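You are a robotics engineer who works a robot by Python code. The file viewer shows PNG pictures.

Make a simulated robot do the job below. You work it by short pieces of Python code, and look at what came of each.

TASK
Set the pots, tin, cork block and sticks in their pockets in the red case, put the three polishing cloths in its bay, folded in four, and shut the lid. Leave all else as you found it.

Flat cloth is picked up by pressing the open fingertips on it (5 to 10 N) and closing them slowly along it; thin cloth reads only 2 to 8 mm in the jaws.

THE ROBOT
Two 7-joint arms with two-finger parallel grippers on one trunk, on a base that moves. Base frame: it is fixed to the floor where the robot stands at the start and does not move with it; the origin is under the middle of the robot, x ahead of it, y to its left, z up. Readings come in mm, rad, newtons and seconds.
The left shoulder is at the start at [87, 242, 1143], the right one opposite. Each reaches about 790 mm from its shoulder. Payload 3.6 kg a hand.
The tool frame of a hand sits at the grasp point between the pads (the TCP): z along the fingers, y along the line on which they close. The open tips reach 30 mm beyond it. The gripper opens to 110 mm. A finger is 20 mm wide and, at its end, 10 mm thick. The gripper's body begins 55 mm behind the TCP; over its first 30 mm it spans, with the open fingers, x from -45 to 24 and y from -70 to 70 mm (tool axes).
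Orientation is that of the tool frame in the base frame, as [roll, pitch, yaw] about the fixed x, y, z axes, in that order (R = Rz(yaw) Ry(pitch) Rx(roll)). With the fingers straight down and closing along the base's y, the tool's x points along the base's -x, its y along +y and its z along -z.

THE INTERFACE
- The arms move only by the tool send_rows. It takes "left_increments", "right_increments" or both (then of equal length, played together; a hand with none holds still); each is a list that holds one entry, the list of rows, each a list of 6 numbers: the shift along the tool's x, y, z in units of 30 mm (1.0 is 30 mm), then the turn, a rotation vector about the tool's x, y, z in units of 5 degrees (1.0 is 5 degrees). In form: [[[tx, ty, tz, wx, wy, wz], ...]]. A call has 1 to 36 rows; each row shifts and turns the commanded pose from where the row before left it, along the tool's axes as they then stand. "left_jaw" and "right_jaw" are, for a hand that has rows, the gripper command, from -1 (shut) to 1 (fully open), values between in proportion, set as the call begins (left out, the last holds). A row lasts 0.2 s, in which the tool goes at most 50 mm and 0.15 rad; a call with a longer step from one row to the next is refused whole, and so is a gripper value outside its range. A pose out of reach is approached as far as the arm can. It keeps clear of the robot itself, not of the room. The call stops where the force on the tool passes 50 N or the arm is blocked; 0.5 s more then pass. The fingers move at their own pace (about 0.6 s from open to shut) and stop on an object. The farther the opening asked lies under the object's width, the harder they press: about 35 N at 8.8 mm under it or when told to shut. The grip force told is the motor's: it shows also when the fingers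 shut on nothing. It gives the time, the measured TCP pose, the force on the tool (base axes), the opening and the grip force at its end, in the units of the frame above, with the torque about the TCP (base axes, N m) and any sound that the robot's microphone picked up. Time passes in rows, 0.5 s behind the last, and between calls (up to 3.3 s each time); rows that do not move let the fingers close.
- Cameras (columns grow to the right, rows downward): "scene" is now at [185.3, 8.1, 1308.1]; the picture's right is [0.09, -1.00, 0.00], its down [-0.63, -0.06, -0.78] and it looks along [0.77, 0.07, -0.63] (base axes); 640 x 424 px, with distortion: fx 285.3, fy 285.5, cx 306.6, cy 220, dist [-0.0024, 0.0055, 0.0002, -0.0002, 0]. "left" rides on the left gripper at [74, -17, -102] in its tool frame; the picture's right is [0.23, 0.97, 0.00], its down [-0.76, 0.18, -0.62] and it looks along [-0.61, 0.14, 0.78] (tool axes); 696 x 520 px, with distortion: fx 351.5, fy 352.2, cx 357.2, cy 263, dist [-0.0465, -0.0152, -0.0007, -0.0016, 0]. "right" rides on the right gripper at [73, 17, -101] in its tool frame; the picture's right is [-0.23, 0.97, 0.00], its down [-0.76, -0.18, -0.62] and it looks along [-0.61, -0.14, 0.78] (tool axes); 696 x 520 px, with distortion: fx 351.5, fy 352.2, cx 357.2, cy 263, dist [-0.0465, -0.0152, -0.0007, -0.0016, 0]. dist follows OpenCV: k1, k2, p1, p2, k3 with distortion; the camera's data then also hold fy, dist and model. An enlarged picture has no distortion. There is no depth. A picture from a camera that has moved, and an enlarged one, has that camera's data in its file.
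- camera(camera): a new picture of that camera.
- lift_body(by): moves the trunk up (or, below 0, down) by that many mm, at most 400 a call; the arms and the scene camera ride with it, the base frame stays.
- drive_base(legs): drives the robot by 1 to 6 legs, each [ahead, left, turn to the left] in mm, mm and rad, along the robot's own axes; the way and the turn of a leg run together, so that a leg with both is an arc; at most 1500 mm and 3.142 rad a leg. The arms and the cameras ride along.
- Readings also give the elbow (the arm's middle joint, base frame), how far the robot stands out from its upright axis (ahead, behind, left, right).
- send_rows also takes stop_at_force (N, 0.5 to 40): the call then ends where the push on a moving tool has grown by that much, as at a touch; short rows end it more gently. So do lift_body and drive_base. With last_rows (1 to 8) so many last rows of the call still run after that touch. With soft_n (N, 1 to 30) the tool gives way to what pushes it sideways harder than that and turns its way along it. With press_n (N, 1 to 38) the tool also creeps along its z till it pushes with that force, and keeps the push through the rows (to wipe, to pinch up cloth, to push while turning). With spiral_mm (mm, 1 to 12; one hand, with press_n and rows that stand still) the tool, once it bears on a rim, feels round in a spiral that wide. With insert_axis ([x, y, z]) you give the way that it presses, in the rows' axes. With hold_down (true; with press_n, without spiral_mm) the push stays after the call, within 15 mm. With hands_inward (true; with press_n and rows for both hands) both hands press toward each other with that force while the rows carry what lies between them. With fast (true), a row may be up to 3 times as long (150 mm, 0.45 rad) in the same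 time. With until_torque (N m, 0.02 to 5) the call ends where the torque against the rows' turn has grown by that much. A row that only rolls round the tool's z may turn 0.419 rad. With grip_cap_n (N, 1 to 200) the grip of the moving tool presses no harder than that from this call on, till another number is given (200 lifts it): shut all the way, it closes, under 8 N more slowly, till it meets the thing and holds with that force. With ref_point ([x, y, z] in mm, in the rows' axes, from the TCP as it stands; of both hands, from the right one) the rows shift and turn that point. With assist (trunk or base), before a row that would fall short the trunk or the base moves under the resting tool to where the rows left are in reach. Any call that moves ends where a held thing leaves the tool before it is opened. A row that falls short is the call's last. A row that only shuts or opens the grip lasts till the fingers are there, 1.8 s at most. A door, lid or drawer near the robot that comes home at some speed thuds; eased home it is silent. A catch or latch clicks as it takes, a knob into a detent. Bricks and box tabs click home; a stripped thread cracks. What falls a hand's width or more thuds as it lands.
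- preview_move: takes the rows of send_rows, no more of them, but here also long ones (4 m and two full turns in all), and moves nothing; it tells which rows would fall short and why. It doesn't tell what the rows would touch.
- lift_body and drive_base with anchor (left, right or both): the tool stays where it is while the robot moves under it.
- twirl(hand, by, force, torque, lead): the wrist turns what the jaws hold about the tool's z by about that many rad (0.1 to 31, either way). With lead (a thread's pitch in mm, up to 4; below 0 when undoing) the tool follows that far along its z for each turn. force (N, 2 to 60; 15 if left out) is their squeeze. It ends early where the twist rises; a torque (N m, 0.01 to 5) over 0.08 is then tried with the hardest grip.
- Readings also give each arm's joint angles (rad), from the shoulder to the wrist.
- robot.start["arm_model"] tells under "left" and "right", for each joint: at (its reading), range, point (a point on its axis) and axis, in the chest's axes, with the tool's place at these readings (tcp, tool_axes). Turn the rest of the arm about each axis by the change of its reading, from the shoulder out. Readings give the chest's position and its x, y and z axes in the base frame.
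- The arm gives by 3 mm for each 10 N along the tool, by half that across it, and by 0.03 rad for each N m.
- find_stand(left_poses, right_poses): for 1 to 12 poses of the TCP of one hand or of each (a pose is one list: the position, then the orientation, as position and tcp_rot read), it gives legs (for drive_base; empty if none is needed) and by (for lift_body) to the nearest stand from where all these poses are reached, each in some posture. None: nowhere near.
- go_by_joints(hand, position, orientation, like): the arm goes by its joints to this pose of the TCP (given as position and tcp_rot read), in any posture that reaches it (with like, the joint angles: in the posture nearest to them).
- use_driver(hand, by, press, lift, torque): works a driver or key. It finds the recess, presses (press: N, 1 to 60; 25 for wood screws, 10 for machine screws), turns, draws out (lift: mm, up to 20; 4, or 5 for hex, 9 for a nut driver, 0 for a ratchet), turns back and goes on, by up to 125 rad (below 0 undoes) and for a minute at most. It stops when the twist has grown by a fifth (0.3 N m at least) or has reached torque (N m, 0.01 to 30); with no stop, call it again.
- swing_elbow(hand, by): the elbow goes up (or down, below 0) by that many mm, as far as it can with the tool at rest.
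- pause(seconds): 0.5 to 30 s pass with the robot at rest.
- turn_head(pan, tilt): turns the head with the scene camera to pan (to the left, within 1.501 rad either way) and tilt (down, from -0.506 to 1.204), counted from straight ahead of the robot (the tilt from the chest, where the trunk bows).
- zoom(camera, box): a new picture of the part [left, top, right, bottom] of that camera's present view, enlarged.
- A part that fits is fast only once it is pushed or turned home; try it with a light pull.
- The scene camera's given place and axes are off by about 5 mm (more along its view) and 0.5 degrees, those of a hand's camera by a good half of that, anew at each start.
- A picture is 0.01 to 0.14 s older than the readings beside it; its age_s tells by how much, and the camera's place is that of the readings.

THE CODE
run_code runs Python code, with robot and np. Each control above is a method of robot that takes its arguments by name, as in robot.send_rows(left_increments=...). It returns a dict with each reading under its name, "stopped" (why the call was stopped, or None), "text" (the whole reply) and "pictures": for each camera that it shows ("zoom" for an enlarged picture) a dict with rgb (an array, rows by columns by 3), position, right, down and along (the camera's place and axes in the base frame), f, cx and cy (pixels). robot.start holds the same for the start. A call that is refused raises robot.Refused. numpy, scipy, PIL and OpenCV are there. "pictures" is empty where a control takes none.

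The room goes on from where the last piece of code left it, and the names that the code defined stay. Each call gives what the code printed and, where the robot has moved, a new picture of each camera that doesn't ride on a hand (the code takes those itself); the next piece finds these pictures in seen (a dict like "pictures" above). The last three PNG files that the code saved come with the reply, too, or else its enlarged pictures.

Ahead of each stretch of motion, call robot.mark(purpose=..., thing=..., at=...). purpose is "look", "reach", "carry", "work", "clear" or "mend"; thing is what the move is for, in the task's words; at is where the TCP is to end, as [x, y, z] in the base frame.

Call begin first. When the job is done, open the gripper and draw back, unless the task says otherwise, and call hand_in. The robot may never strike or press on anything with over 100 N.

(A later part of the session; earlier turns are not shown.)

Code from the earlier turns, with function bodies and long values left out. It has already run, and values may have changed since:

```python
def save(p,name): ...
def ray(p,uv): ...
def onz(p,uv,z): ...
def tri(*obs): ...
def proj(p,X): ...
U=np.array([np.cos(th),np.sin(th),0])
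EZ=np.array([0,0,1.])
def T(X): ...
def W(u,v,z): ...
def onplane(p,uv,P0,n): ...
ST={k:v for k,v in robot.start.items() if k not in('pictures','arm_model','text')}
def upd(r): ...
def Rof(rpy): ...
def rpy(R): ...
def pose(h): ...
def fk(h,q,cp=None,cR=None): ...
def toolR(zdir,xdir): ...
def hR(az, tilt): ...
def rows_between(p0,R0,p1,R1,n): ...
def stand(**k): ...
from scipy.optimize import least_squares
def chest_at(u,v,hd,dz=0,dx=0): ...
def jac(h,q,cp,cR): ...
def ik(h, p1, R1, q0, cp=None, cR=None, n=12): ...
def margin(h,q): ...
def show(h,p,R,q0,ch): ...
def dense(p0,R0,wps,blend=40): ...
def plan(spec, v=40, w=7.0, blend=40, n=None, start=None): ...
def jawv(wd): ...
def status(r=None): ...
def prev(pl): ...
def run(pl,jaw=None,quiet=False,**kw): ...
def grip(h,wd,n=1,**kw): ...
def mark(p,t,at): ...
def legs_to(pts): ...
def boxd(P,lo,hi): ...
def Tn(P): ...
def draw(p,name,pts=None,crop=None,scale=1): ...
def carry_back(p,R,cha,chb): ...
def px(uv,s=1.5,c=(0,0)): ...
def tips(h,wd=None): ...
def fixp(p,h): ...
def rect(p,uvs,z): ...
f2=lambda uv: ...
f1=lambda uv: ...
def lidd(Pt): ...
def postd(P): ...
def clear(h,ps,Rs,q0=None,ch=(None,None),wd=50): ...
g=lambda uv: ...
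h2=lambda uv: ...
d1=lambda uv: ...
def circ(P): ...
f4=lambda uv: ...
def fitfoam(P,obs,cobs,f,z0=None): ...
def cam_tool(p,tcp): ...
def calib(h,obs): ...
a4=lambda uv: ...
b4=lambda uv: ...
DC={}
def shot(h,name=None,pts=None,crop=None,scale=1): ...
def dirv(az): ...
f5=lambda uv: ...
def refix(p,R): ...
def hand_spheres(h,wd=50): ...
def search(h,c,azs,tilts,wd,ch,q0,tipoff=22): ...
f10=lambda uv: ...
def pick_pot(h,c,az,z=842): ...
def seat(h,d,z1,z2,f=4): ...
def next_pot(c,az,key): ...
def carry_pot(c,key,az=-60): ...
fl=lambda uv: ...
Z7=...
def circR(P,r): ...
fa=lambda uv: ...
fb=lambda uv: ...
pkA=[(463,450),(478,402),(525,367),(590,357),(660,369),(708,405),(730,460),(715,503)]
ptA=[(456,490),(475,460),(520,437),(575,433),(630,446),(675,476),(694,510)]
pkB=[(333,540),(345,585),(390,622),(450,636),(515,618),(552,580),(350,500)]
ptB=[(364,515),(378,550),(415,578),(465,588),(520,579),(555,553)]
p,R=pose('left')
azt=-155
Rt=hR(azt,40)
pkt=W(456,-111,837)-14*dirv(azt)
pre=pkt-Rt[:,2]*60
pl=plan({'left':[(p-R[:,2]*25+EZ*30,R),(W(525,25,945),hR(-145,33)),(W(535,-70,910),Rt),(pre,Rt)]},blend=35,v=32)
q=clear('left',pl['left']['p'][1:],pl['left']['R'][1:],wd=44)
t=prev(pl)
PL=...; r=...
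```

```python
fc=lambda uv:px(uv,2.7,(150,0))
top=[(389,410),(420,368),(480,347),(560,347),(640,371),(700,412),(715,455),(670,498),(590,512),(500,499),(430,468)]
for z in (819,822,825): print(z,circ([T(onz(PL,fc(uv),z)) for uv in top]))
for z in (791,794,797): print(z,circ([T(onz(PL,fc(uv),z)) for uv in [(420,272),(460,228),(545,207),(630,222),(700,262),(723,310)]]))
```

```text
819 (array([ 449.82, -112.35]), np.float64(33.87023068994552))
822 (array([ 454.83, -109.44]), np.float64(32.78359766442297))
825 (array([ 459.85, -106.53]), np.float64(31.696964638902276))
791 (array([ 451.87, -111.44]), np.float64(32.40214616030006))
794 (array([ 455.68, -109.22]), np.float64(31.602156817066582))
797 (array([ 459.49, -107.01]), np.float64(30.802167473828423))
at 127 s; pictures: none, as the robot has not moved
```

```python
pkt=W(456.5,-108.7,835)-12.5*dirv(azt)
mark('reach','tin',pkt)
r=run(plan({'left':[(pkt,Rt)]},v=14),jaw={'left':82},stop_at_force=6)
assert not r['stopped']
r=grip('left',0,grip_cap_n=22); status(r)
az5=-140; R5=hR(az5,40); pp=W(384,110,916)-12.5*dirv(az5)
pl=plan({'left':[(pkt+EZ*22+U*12,Rt),(W(530,-85,890),Rt),(W(525,70,950),hR(-146,40)),(pp+EZ*32,R5),(pp,R5)]},blend=30,v=32)
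q=clear('left',pl['left']['p'],pl['left']['R'],wd=63); t=prev(pl); print(t)
C=Tn(np.array([p_+R_@Rt.T@(12.5*dirv(azt)-26*EZ) for p_,R_ in zip(pl['left']['p'],pl['left']['R'])])); print(C.round())
```

```text
left T [ 467.3 -103.4  834.4] F [-1.2, -0.1, 0.8] w 82.2 g 0.1 q [1.22, 0.05, -0.91, 0.8, 1.51, -1.18, -0.36] elb [715. 203. 999.]
right T [198.  170.8 984.6] F [-0.6, 1.5, 0.3] w 42.6 g 0.1 q [0.97, 1.58, -0.81, 2.29, -1.59, 1.11, -0.82] elb [ -73.  459. 1144.]
base [481. 571.] -90.5 chest [910.2, 656.2, 1146.5]
>> left joints allow a turn about the tool's z of: [2.618, -3.316]
left T [ 467.5 -103.3  834.6] F [-1.6, 1.0, 2.0] w 63.0 g 19.8 q [1.22, 0.05, -0.91, 0.8, 1.51, -1.18, -0.36] elb [716. 203. 999.]
right T [197.9 171.2 984.8] F [-0.9, 1.7, 0.4] w 42.6 g 0.1 q [0.97, 1.58, -0.81, 2.29, -1.59, 1.11, -0.82] elb [ -73.  459. 1144.]
base [481. 571.] -90.5 chest [910.2, 656.6, 1146.5]
>> left joints allow a turn about the tool's z of: [2.618, -3.316]
left lid/hand 21 lid/arm 82 case 9 table 13 post 139 | J4 margin 0.45 err 0
every row is in reach
[[ 456. -109.  809.]
 [ 465. -109.  824.]
 [ 487. -102.  843.]
 [ 510.  -89.  860.]
 [ 518.  -64.  874.]
 [ 517.  -35.  886.]
 [ 516.   -6.  897.]
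 [ 516.   23.  908.]
 [ 512.   51.  919.]
 [ 491.   72.  924.]
 [ 461.   82.  923.]
 [ 432.   93.  923.]
 [ 403.  103.  922.]
 [ 384.  110.  904.]
 [ 384.  110.  890.]]
at 131 s; pictures: scene
```

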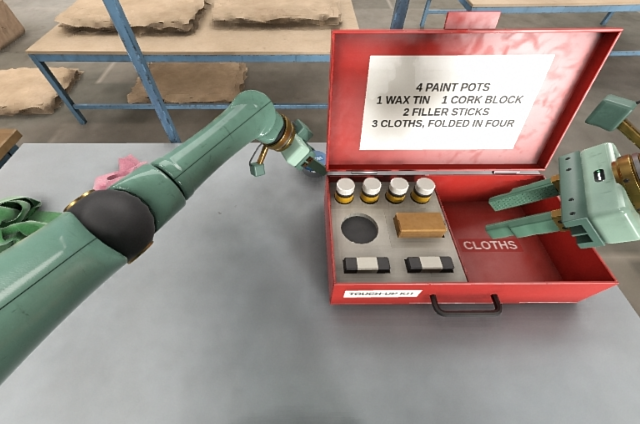

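```python
mark('carry','tin',pp-23*EZ); r=run(pl)
PL=shot('left','l.png',crop=(170,0,570,300),scale=3)
r=robot.zoom(camera='scene',box=[315,180,405,250]); Z7=r['pictures']['zoom']; draw(Z7,'z.png',scale=1.8)
PR=shot('right','r.png',crop=(150,0,500,150),scale=3)
```

```text
left T [394.2 117.8 915.4] F [-1.3, -0.1, 0.0] w 63.0 g 19.4 q [1.1, 0.2, -1.2, 1.98, 1.13, -1.69, 1.13] elb [758. 228. 963.]
right T [198.1 170.9 984.7] F [-1.0, 1.7, 0.3] w 42.6 g 0.1 q [0.97, 1.58, -0.81, 2.29, -1.59, 1.11, -0.82] elb [ -73.  459. 1144.]
base [481. 571.] -90.5 chest [910.3, 656.3, 1146.6]
>> left joints allow a turn about the tool's z of: [5.76, -2.269]
at 134 s; pictures: scene, l.png, z.png, r.png
```

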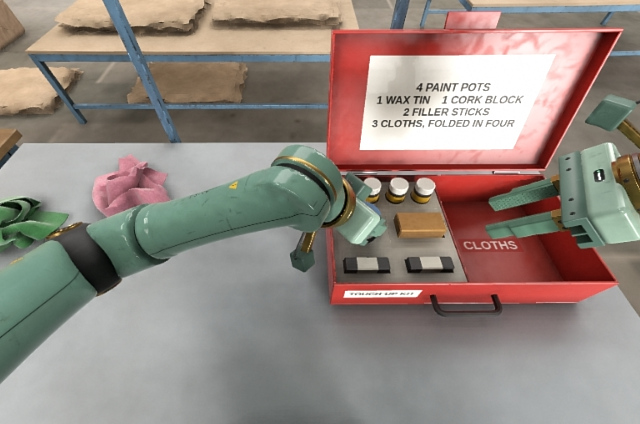

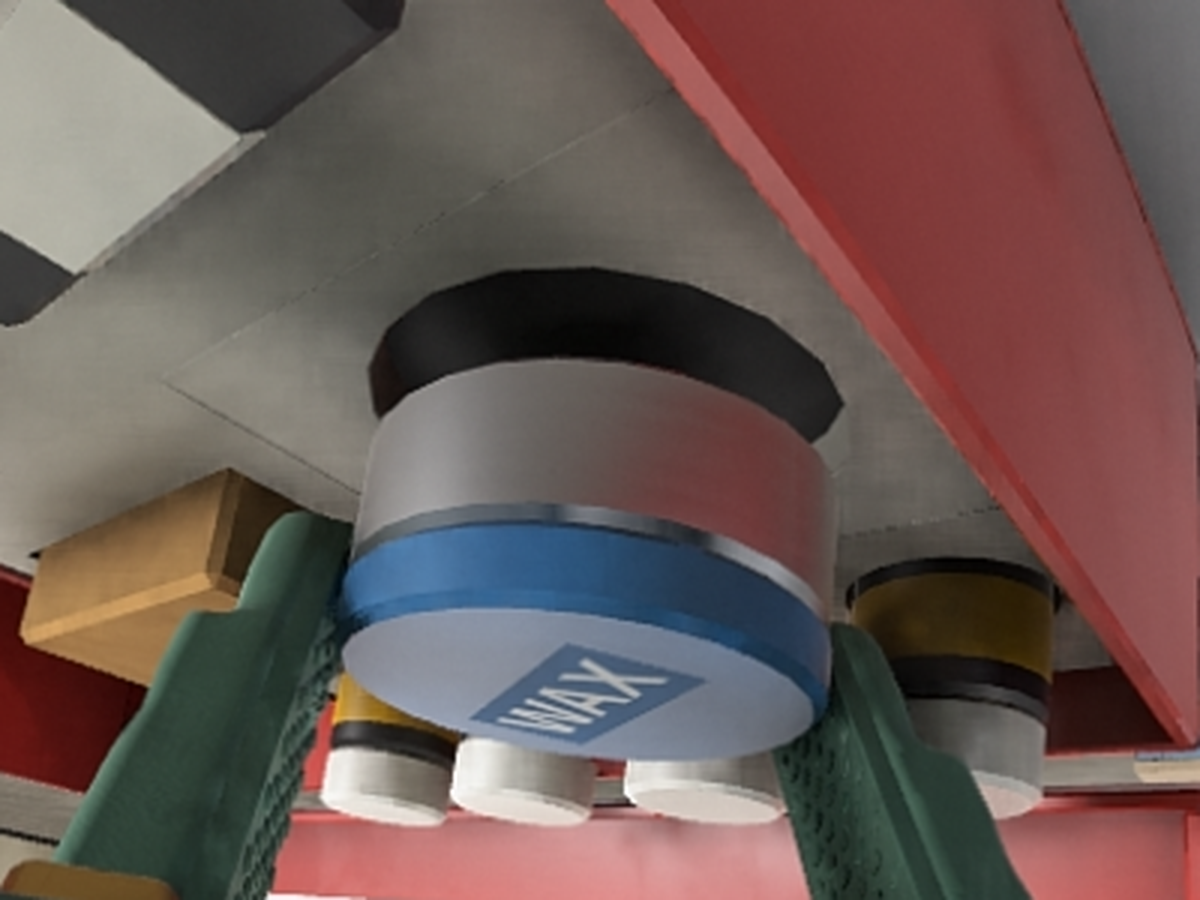

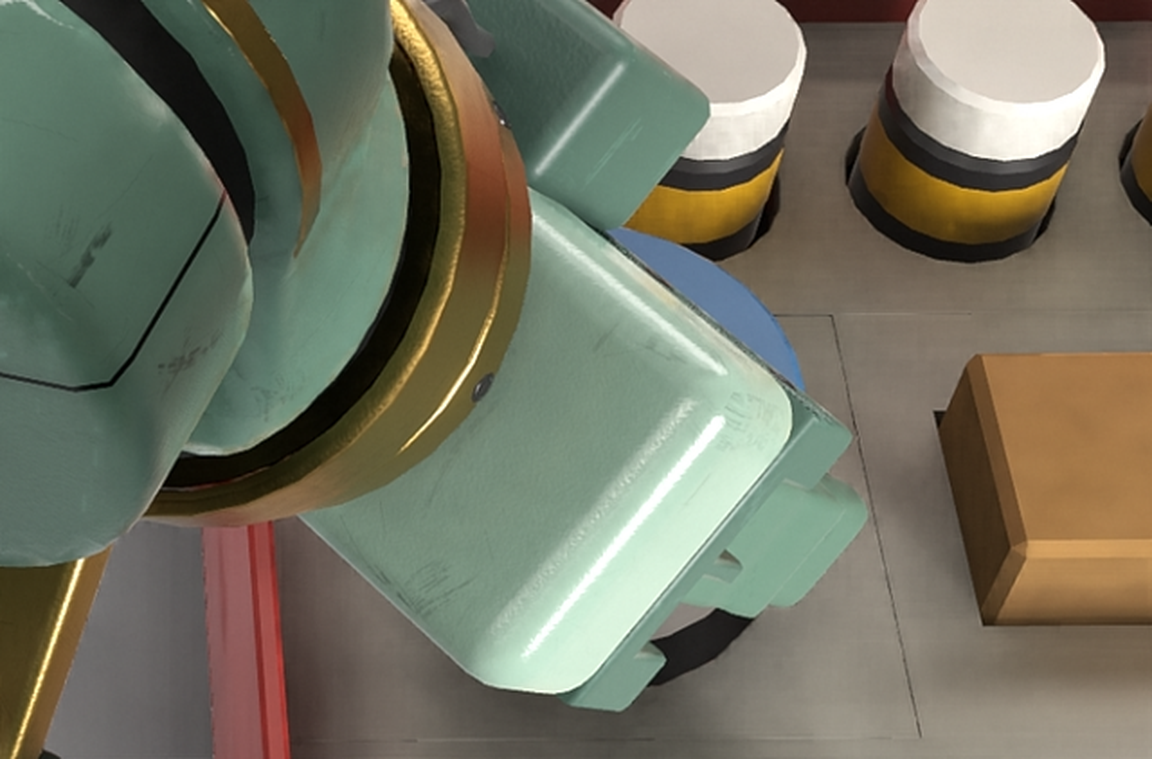

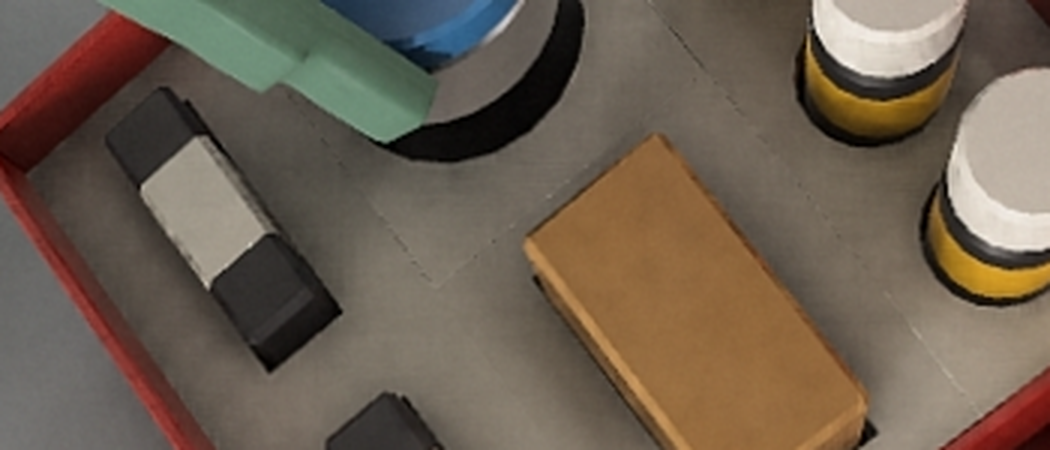

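```python
fa=lambda uv:px(uv,3,(170,0)); fb=lambda uv:px(uv,3,(150,0))
pkA=[(368,372),(387,328),(430,295),(502,270),(595,267),(690,286),(770,320),(825,365),(845,405)]
ptA=[(372,435),(400,398),(450,374),(510,360),(575,357),(660,368),(740,396),(795,428),(828,465)]
pkB=[(384,146),(410,158),(450,161),(495,152),(540,118),(572,70),(584,22)]
ptB=[(425,125),(465,117),(505,95),(540,55),(557,10)]
print(circ([T(onz(PL,fa(uv),861)) for uv in pkA]),circ([T(onz(PL,fa(uv),874)) for uv in ptA]))
for dz in (9,11,13,15):
    a=circR([T(onz(PL,fa(uv),861+dz)) for uv in ptA],31.4)-circR([T(onz(PL,fa(uv),861)) for uv in pkA],33.6)
    b=circR([T(onz(PR,fb(uv),861+dz)) for uv in ptB],31.4)-circR([T(onz(PR,fb(uv),861)) for uv in pkB],33.5)
    print(dz,a,b)
```

```text
(array([380.17, 104.72]), np.float64(35.16665444264302)) (array([383.49, 106.57]), np.float64(32.95544292003357))
9 [-0.62 -1.99] [3.01 0.63]
11 [ 1.31 -0.1 ] [1.69 1.  ]
13 [3.24 1.79] [0.37 1.37]
15 [5.17 3.69] [-0.95  1.75]
at 134 s; pictures: none, as the robot has not moved
```

```python
r=seat('left',np.array([-1.5,-0.8]),910,887)
PL=shot('left','l.png',crop=(170,0,570,300),scale=2)
PR=shot('right','r.png',crop=(150,0,500,150),scale=3)
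```

```text
left T [392.6 117.  895.6] F [-1.2, -0.1, 0.1] w 63.0 g 19.7 q [1.07, 0.21, -1.22, 1.95, 1.07, -1.63, 1.09] elb [759. 235. 953.]
right T [198.  171.1 984.7] F [-0.9, 1.5, 0.7] w 42.6 g 0.0 q [0.97, 1.58, -0.81, 2.29, -1.58, 1.11, -0.82] elb [ -73.  459. 1144.]
base [481. 571.] -90.5 chest [910.2, 656.5, 1146.5]
STOPPED stopped in row 7 (left hand): the force on the tool changed by as much as was asked; the commanded pose now lies on the row's line, as far along as the tool got
>> left joints allow a turn about the tool's z of: [5.76, -2.269]
>> stopped in row 7 (left hand): the force on the tool changed by as much as was asked; the commanded pose now lies on the row's line, as far along as the tool got
at 136 s; pictures: scene, l.png, r.png
```

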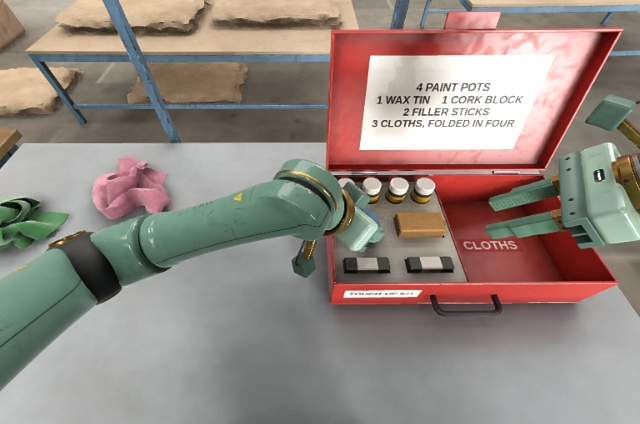

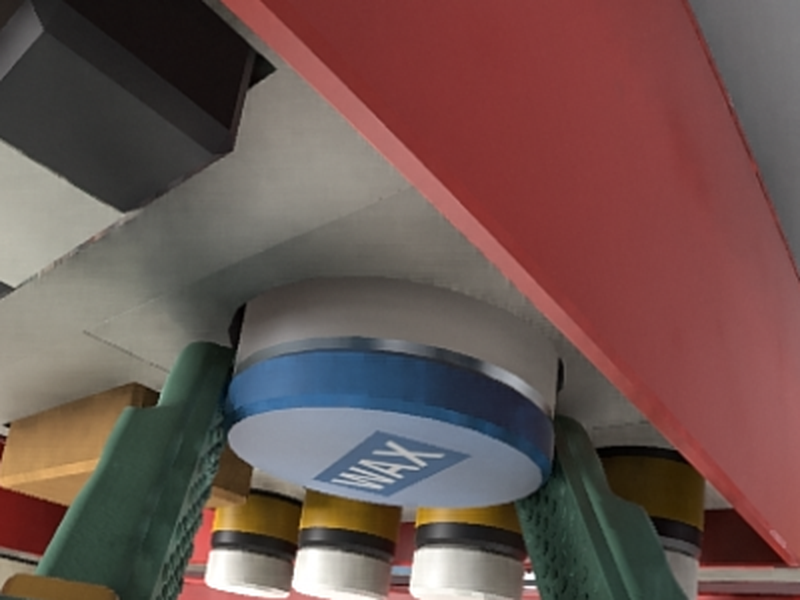

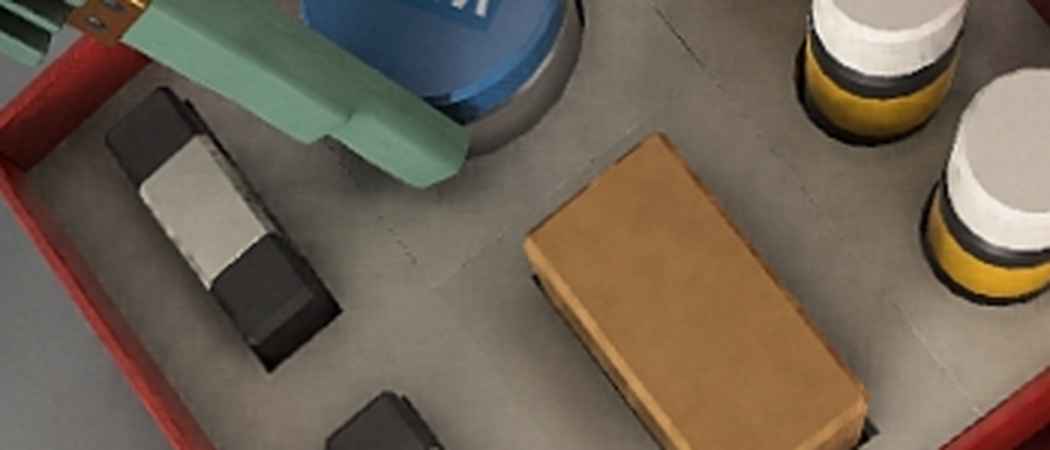

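```python
mark('clear','tin',pose('left')[0]+EZ*50)
r=grip('left',71)
def zoom(box,name=None,cam='scene',scale=2,pts=None):
    p=dict(robot.zoom(camera=cam,box=[int(b) for b in box])['pictures']['zoom'])
    if cam!='scene': p['position']=np.array(p['position'])+pose(cam)[1]@DC[cam]
    if name: draw(p,name,pts,scale=scale)
    return p
Zp1=zoom([78,148,190,222],'a.png')
Zg1=zoom([0,180,110,252],'b.png',scale=1.5)
```

```text
at 137 s; pictures: scene, a.png, b.png
```

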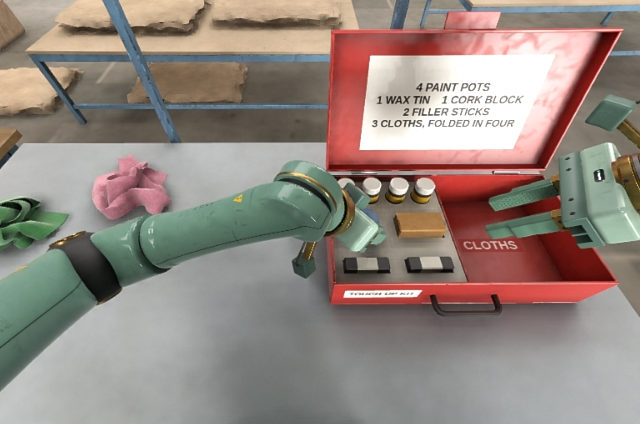

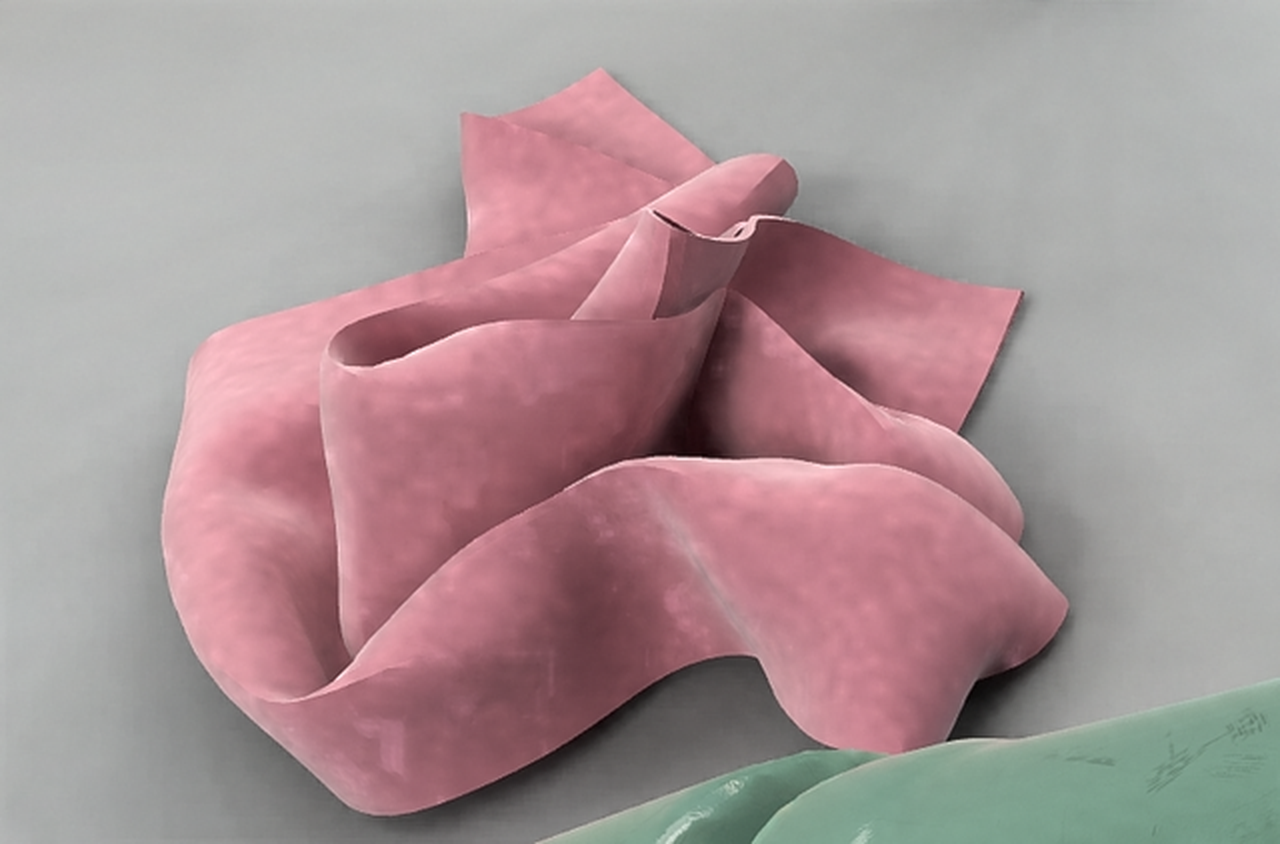

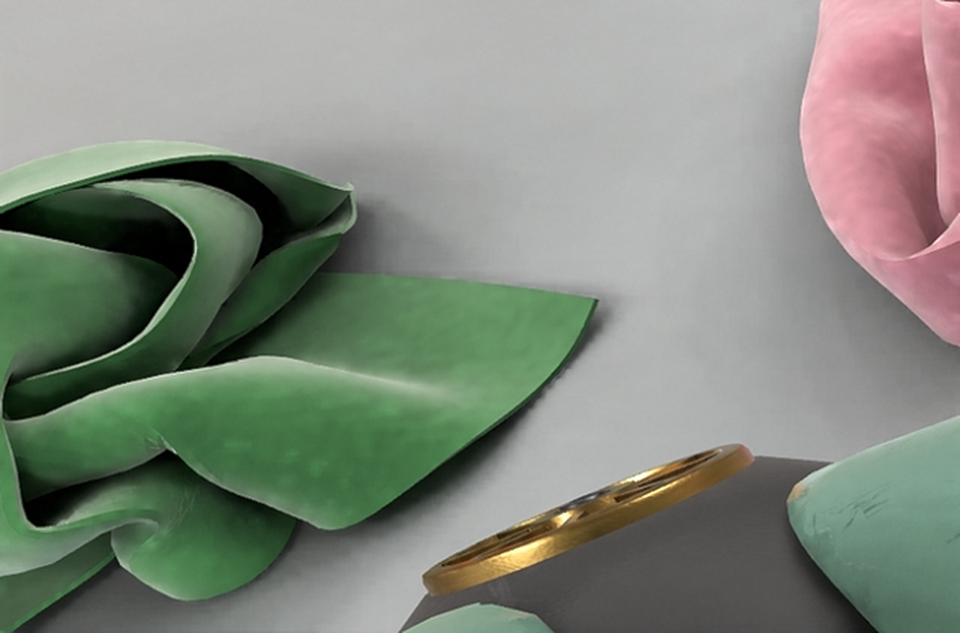

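```python
C1=(770,610,-90); chC=chest_at(*C1); ch0=(np.array(ST['chest position']),np.array(ST['chest axes']).T)
pl_,Rl_=carry_back(W(1000,150,1000),hR(-120,12),chC,ch0)
p,R=pose('left')
pl=plan({'left':[(p-R[:,2]*25+EZ*35,R),(pl_,Rl_)]},blend=40)
q=clear('left',pl['left']['p'][1:],pl['left']['R'][1:],wd=71); t=prev(pl); print(t)
mark('clear','tin',pl_); r=run(pl,quiet=True)
Zk=zoom([320,160,470,290],'k.png',scale=1.5)
mark('reach','polishing cloths',W(1000,150,1000))
r=upd(robot.drive_base(legs=legs_to([C1]))); status(r)
S8=shot('scene'); PL=shot('left','l.png',scale=1.7)
```

```text
left lid/hand 80 lid/arm 201 case 9 table 95 post 284 | J4 margin 0.29 err 0
every row is in reach
left T [1000.7  156.   999.8] F [-0.6, -0.2, 0.5] w 71.0 g 0.1 q [1.46, 0.98, -1.06, 2.15, 2.17, -2.1, 1.31] elb [1257.  335. 1100.]
right T [490.2 208.6 984.5] F [-1.0, 1.9, 0.4] w 42.6 g 0.1 q [0.97, 1.58, -0.82, 2.29, -1.59, 1.11, -0.82] elb [ 217.  494. 1144.]
base [768. 612.] -90.0 chest [1191.5, 733.1, 1147.2]
at 142 s; pictures: scene, k.png, l.png
```

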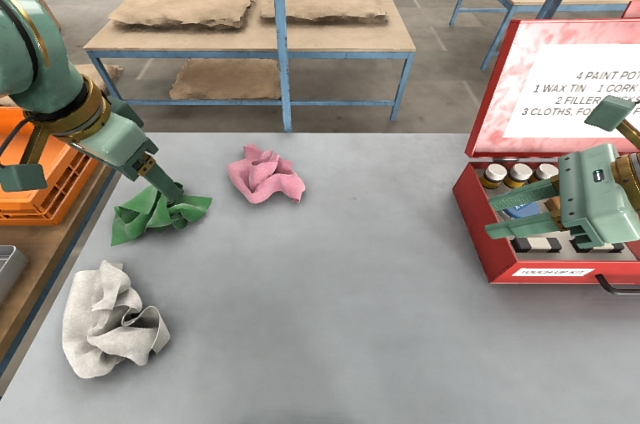

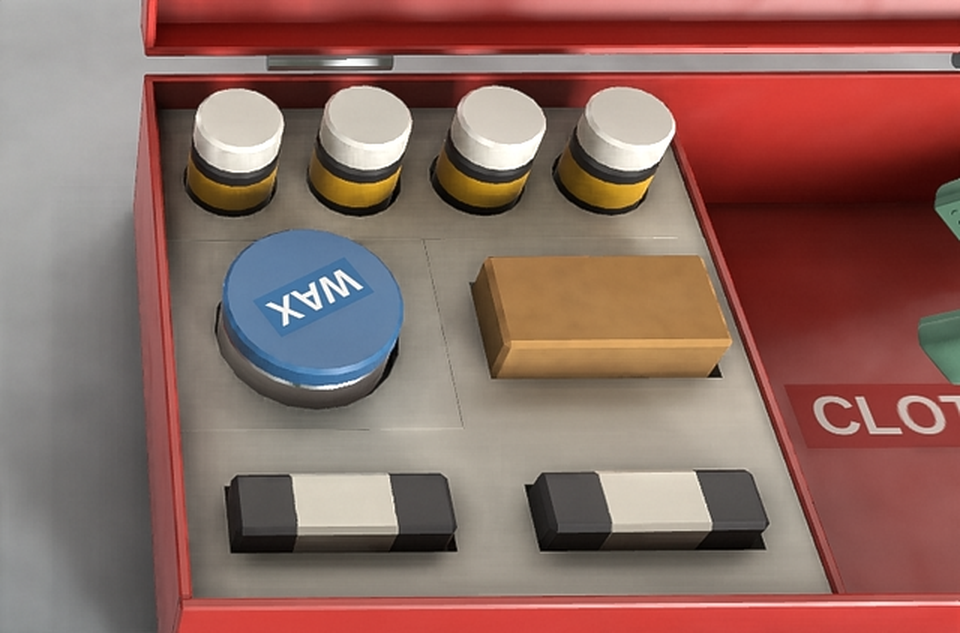

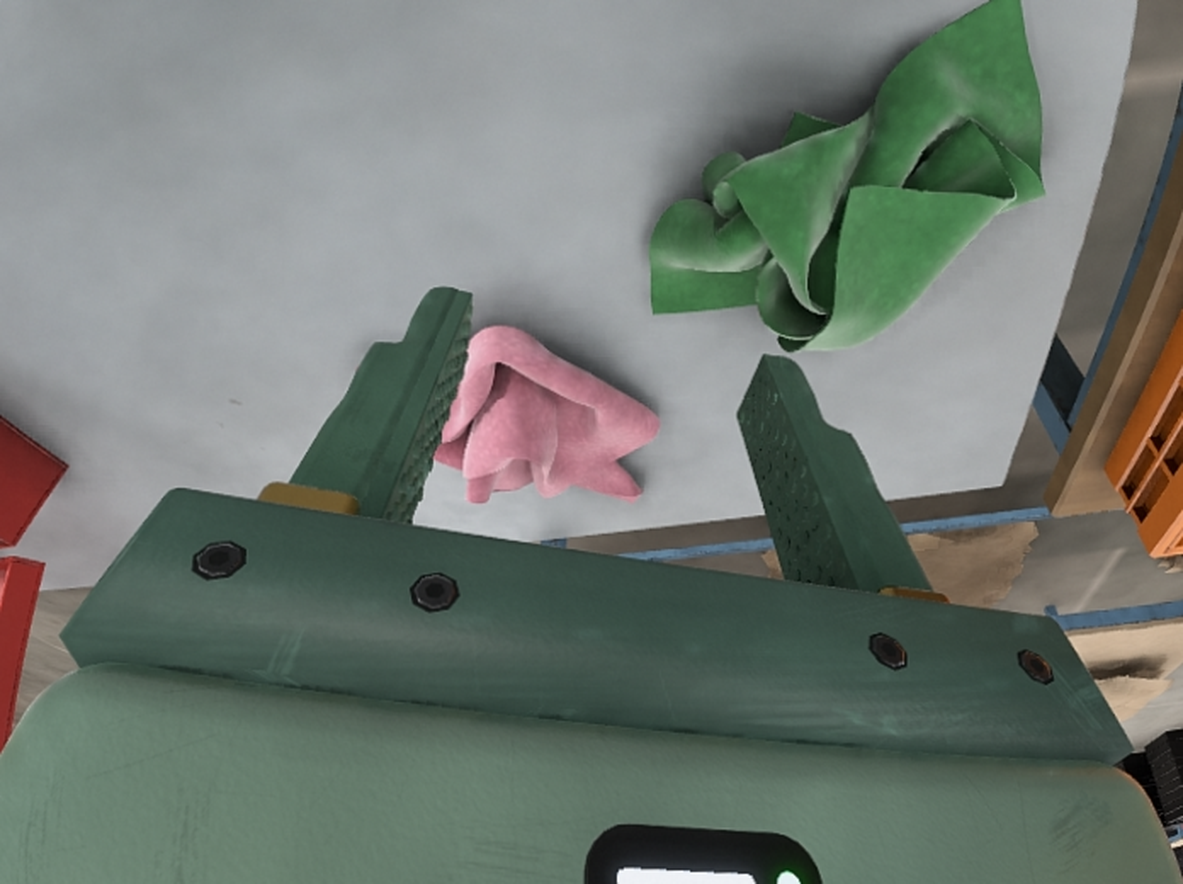

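```python
Zp2=zoom([212,135,322,212],'a.png')
Zw2=zoom([40,252,200,386],'b.png')
Zg2=zoom([375,0,640,215],'c.png',cam='left',scale=1.5)
```

```text
at 142 s; pictures: a.png, b.png, c.png
```

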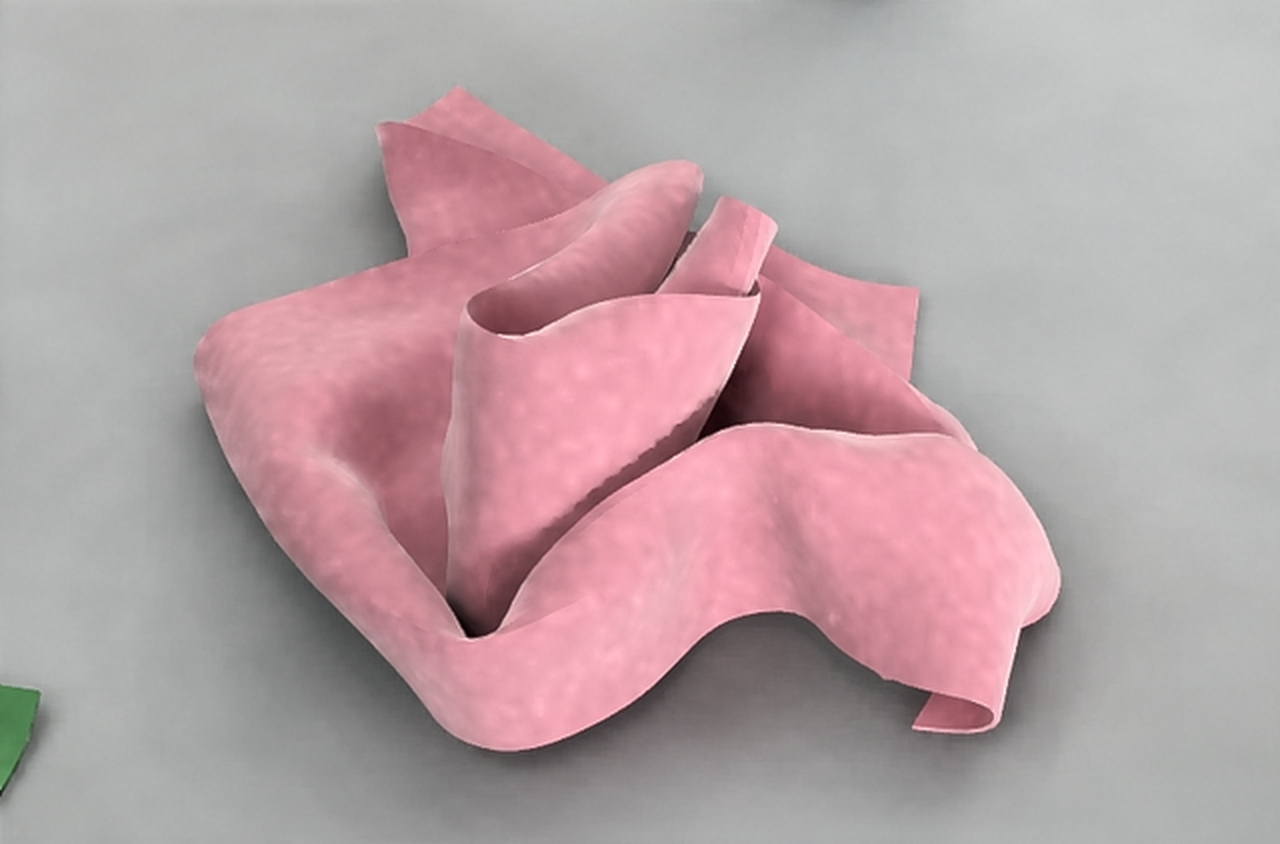

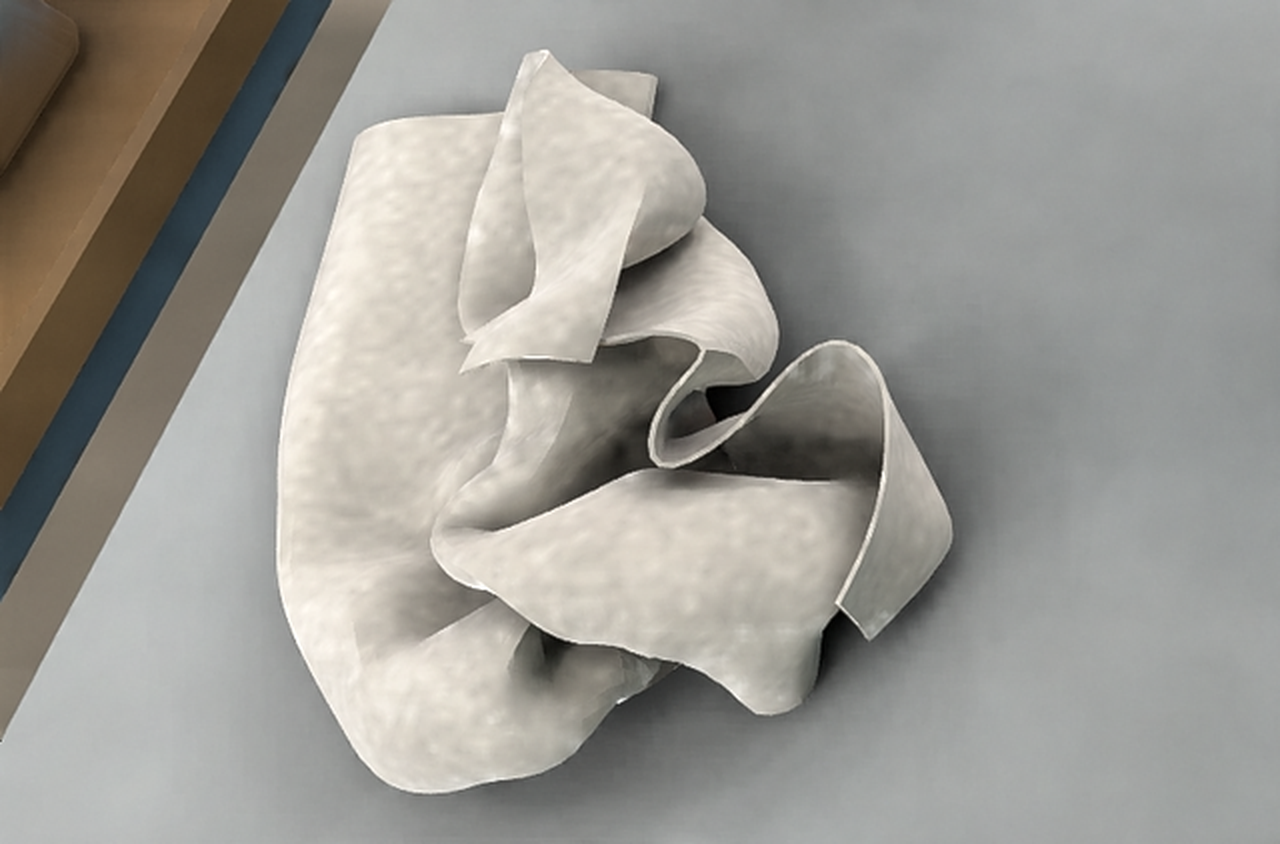

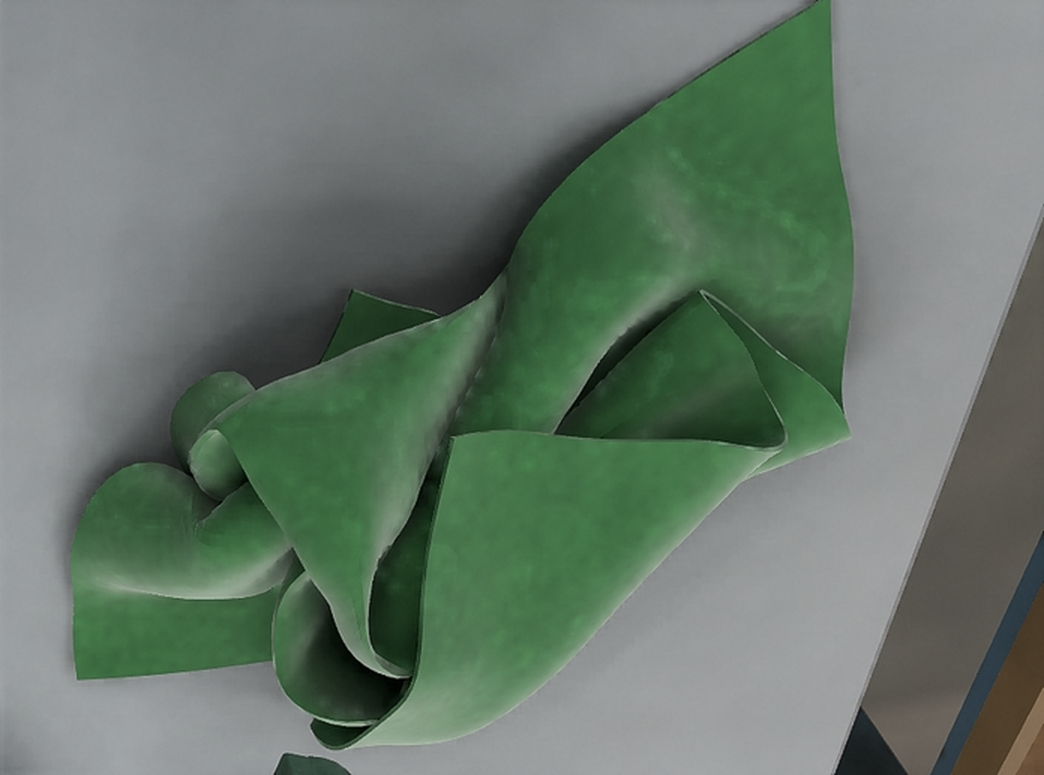

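```python
s2=lambda uv:px(uv,2); s15=lambda uv:px(uv,1.5)
for n,a,b in [('P1',(601,68),(459,87)),('P2',(462,113),(377,125)),('P3',(1022,291),(918,289)),('peak',(651,209),(722,197)),('loop',(330,350),(467,305))]:
    X,e=tri((Zp1,s2(a)),(Zp2,s2(b))); print(n,T(X),e)
print('P4',T(onz(Zp2,s2((913,728)),795)),T(onz(Zp2,s2((990,730)),795)))
print('P3 edges',[T(onz(Zp2,s2(uv),796)).round() for uv in [(918,289),(910,378),(860,281),(800,258)]],[T(onz(Zp1,s2(uv),796)).round() for uv in [(1022,291),(960,428),(920,273),(850,238)]])
G=[onz(Zg2,s15(uv),z) for uv,z in [((830,0),796),((853,250),796),((845,430),796),((703,291),830),((785,440),845),((452,437),840),((78,680),796),((353,291),796)]]
print([T(x).round() for x in G]); print(np.linalg.norm(np.diff(G[:6],axis=0),axis=1))
```

```text
P1 [ 919.05 -157.37  798.75] [0.6, 0.6]
P2 [ 932.68 -129.57  810.79] [0.7, 0.7]
P3 [807.71 -88.57 798.51] [0.5, 0.5]
peak [843.9  -52.33 856.86] [0.4, 0.4]
loop [891.89 -19.79 855.66] [1.1, 1.1]
P4 [804.77  36.45 795.  ] [789.16  36.93 795.  ]
P3 edges [array([808., -91., 796.]), array([809., -62., 796.]), array([821., -93., 796.]), array([ 835., -101.,  796.])] [array([810., -92., 796.]), array([812., -53., 796.]), array([833., -97., 796.]), array([ 850., -108.,  796.])]
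[array([1160.,  153.,  796.]), array([1176.,  103.,  796.]), array([1185.,   58.,  796.]), array([1132.,  119.,  830.]), array([1147.,   90.,  845.]), array([1082.,  106.,  840.]), array([980.,  29., 796.]), array([1068.,  124.,  796.])]
[52.85 46.1  88.04 35.86 67.65]
at 142 s; pictures: none, as the robot has not moved
```

```python
print([T(onz(Zg2,s15(uv),797)).round() for uv in [(830,0),(750,50),(660,105),(835,100),(840,170)]])
Zg3=zoom([95,175,225,260],'a.png',scale=1.6)
A_=T(onz(S8,(111,246),797)); print(A_)
pre=W(1153,141,885); Rg=hR(-210,0)
pl=plan({'left':[(pre,Rg)]}); q=clear('left',pl['left']['p'],pl['left']['R'],wd=44); print(q,prev(pl))
```

```text
[array([1159.,  153.,  797.]), array([1146.,  149.,  797.]), array([1131.,  144.,  797.]), array([1164.,  135.,  797.]), array([1168.,  121.,  797.])]
[1159.26  153.1   797.  ]
left lid/hand 554 lid/arm 590 case 536 table 61 post 437 | J4 margin 0.37 err 0
[ 0.92  1.08 -0.71  1.82  1.99 -2.16 -0.8 ] every row is in reach
at 142 s; pictures: scene, a.png
```

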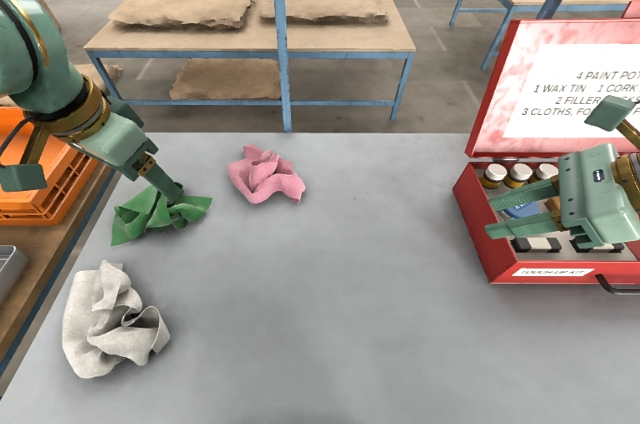

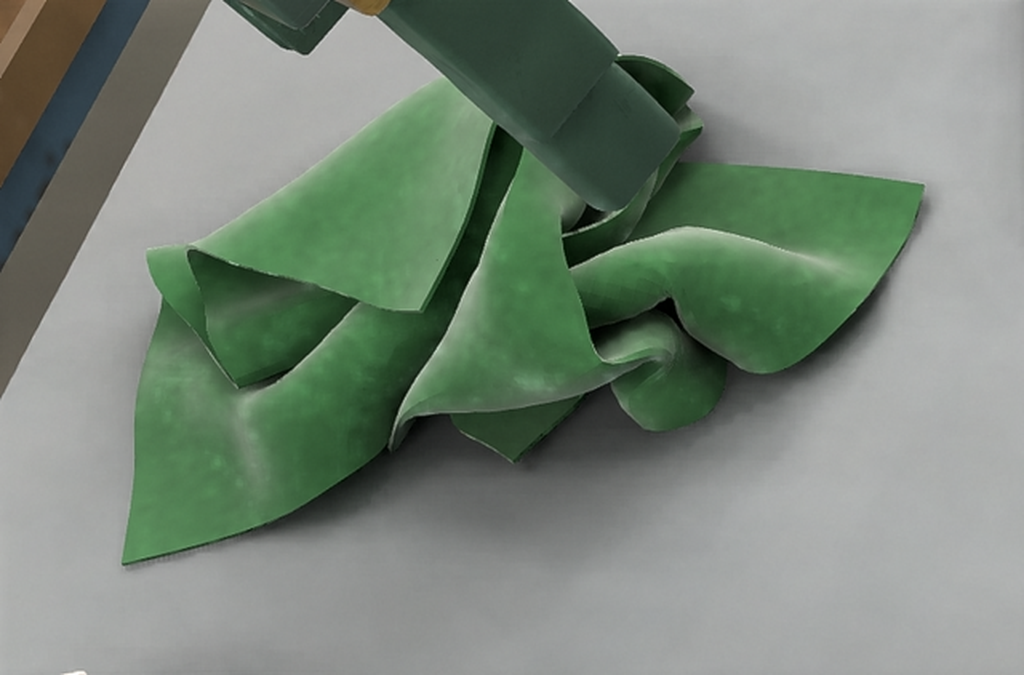

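```python
Rg=hR(-208,0); cg=np.array([1159.2,153])+16*np.array([np.cos(np.radians(-118)),np.sin(np.radians(-118))])
mark('reach','polishing cloths',W(*cg,824))
r=run(plan({'left':[(W(*cg,900),Rg),(W(*cg,850),Rg)]},blend=40),jaw={'left':42})
PL=shot('left','l.png',crop=(170,20,570,320),scale=3)
Zg4=zoom([80,190,200,270],'a.png',scale=1.6)
```

```text
left T [1151.8  139.   849.7] F [-0.3, 0.1, 0.6] w 41.9 g 0.0 q [0.84, 1.04, -0.7, 1.78, 1.87, -2.07, -0.84] elb [1273.  402. 1020.]
right T [490.9 208.7 984.6] F [-1.1, 1.7, 0.4] w 42.6 g 0.0 q [0.97, 1.58, -0.82, 2.29, -1.59, 1.11, -0.82] elb [ 217.  494. 1144.]
base [768. 612.] -90.0 chest [1192.3, 733.3, 1147.3]
>> left joints allow a turn about the tool's z of: [2.269, -3.84]
at 145 s; pictures: scene, l.png, a.png
```

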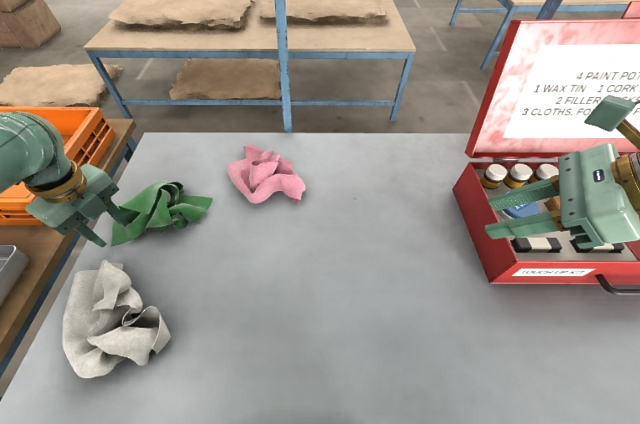

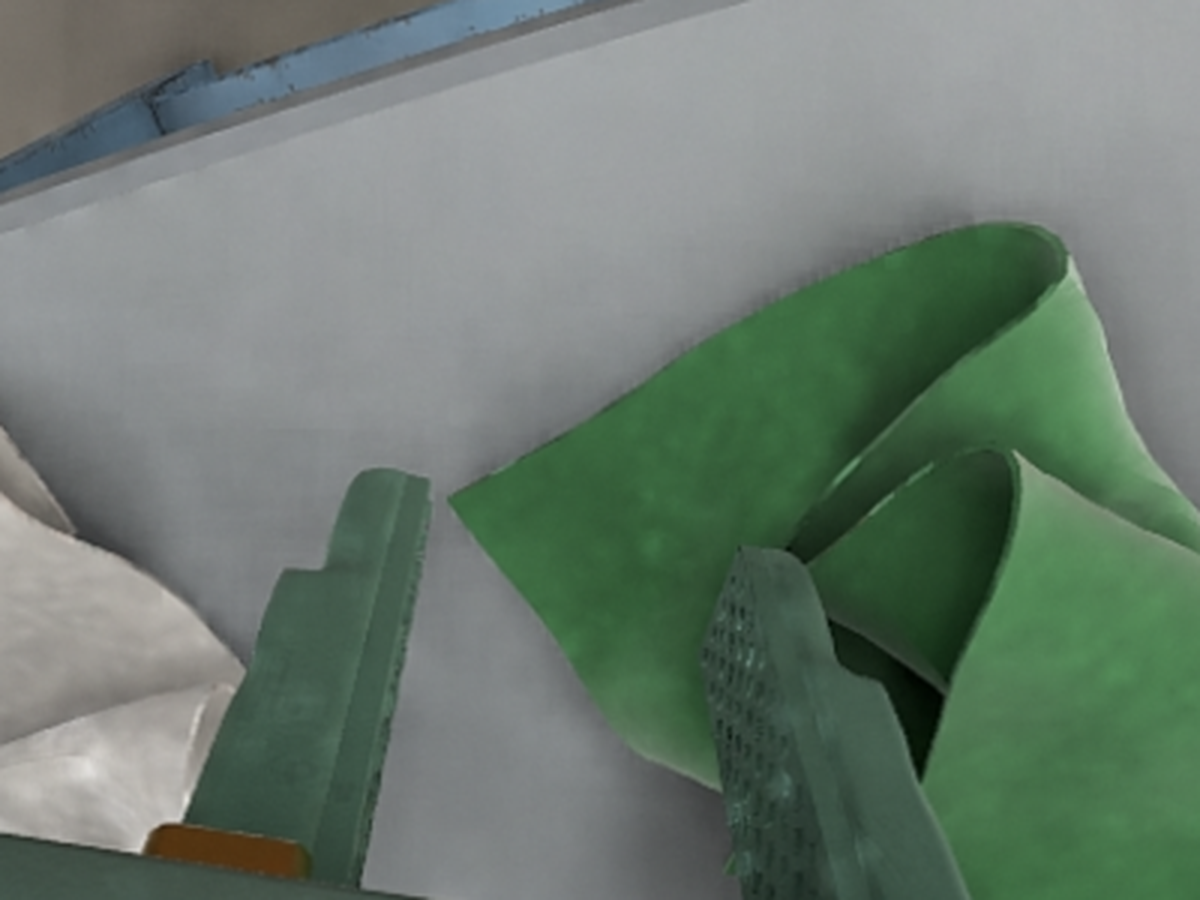

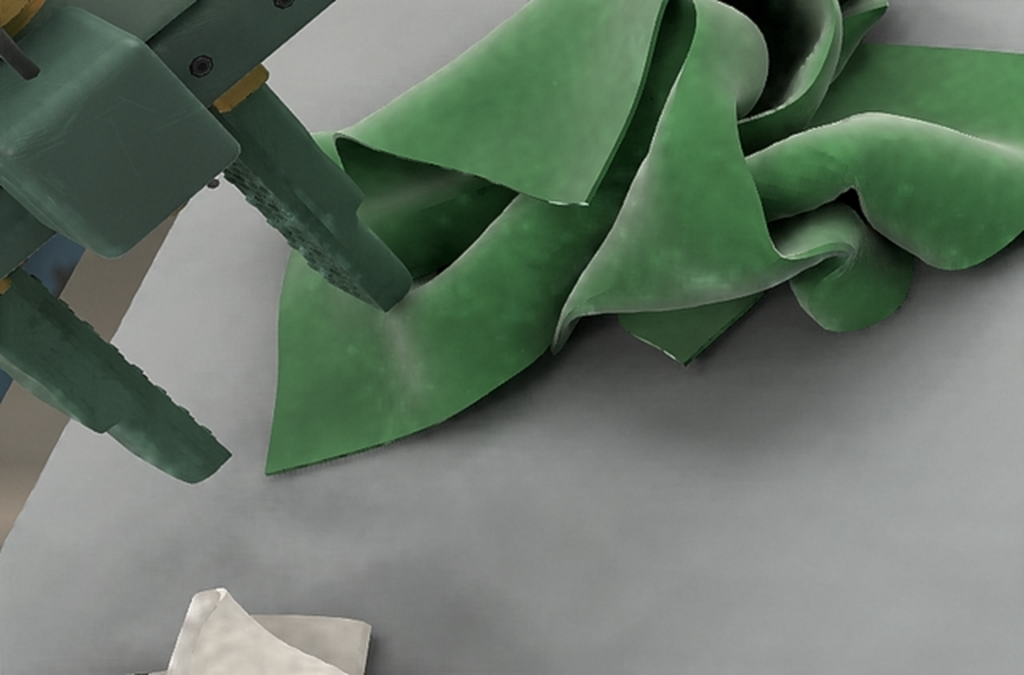

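```python
fa=lambda uv:px(uv,3,(170,20))
X,e=tri((PL,fa((447,498))),(Zg2,s15((830,0)))); print(T(X),e,T(onz(PL,fa((447,498)),796)))
X,e=tri((PL,fa((790,555))),(Zg2,s15((703,291)))); print(T(X),e)
a_=T(onz(PL,fa((447,498)),796))[:2]; cg=a_+15*np.array([np.cos(np.radians(-118)),np.sin(np.radians(-118))]); print(cg)
mark('work','polishing cloths',W(*cg,824))
r=run(plan({'left':[(W(*cg,838),Rg),(W(*cg,818),Rg)]},v=5,blend=0),stop_at_force=4)
PL=shot('left','l.png',crop=(170,20,570,320),scale=2)
```

```text
[1158.38  155.25  799.89] [1.0, 1.0] [1157.19  157.04  796.  ]
[1140.72  107.46  807.98] [0.7, 0.7]
[1150.15  143.8 ]
left T [1151.6  143.5  831.9] F [-0.1, 0.1, 2.3] w 42.2 g 0.4 q [0.78, 1.02, -0.67, 1.78, 1.81, -2.04, -0.86] elb [1270.  407. 1009.]
right T [491.  208.9 984.6] F [-0.7, 1.6, 0.5] w 42.6 g 0.0 q [0.97, 1.58, -0.82, 2.29, -1.59, 1.11, -0.82] elb [ 217.  494. 1144.]
base [768. 612.] -90.0 chest [1192.2, 733.5, 1147.2]
STOPPED stopped in row 7 (left hand): the force on the tool changed by as much as was asked; the commanded pose now lies on the row's line, as far along as the tool got
>> left joints allow a turn about the tool's z of: [2.443, -3.84]
>> stopped in row 7 (left hand): the force on the tool changed by as much as was asked; the commanded pose now lies on the row's line, as far along as the tool got
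at 147 s; pictures: scene, l.png
```

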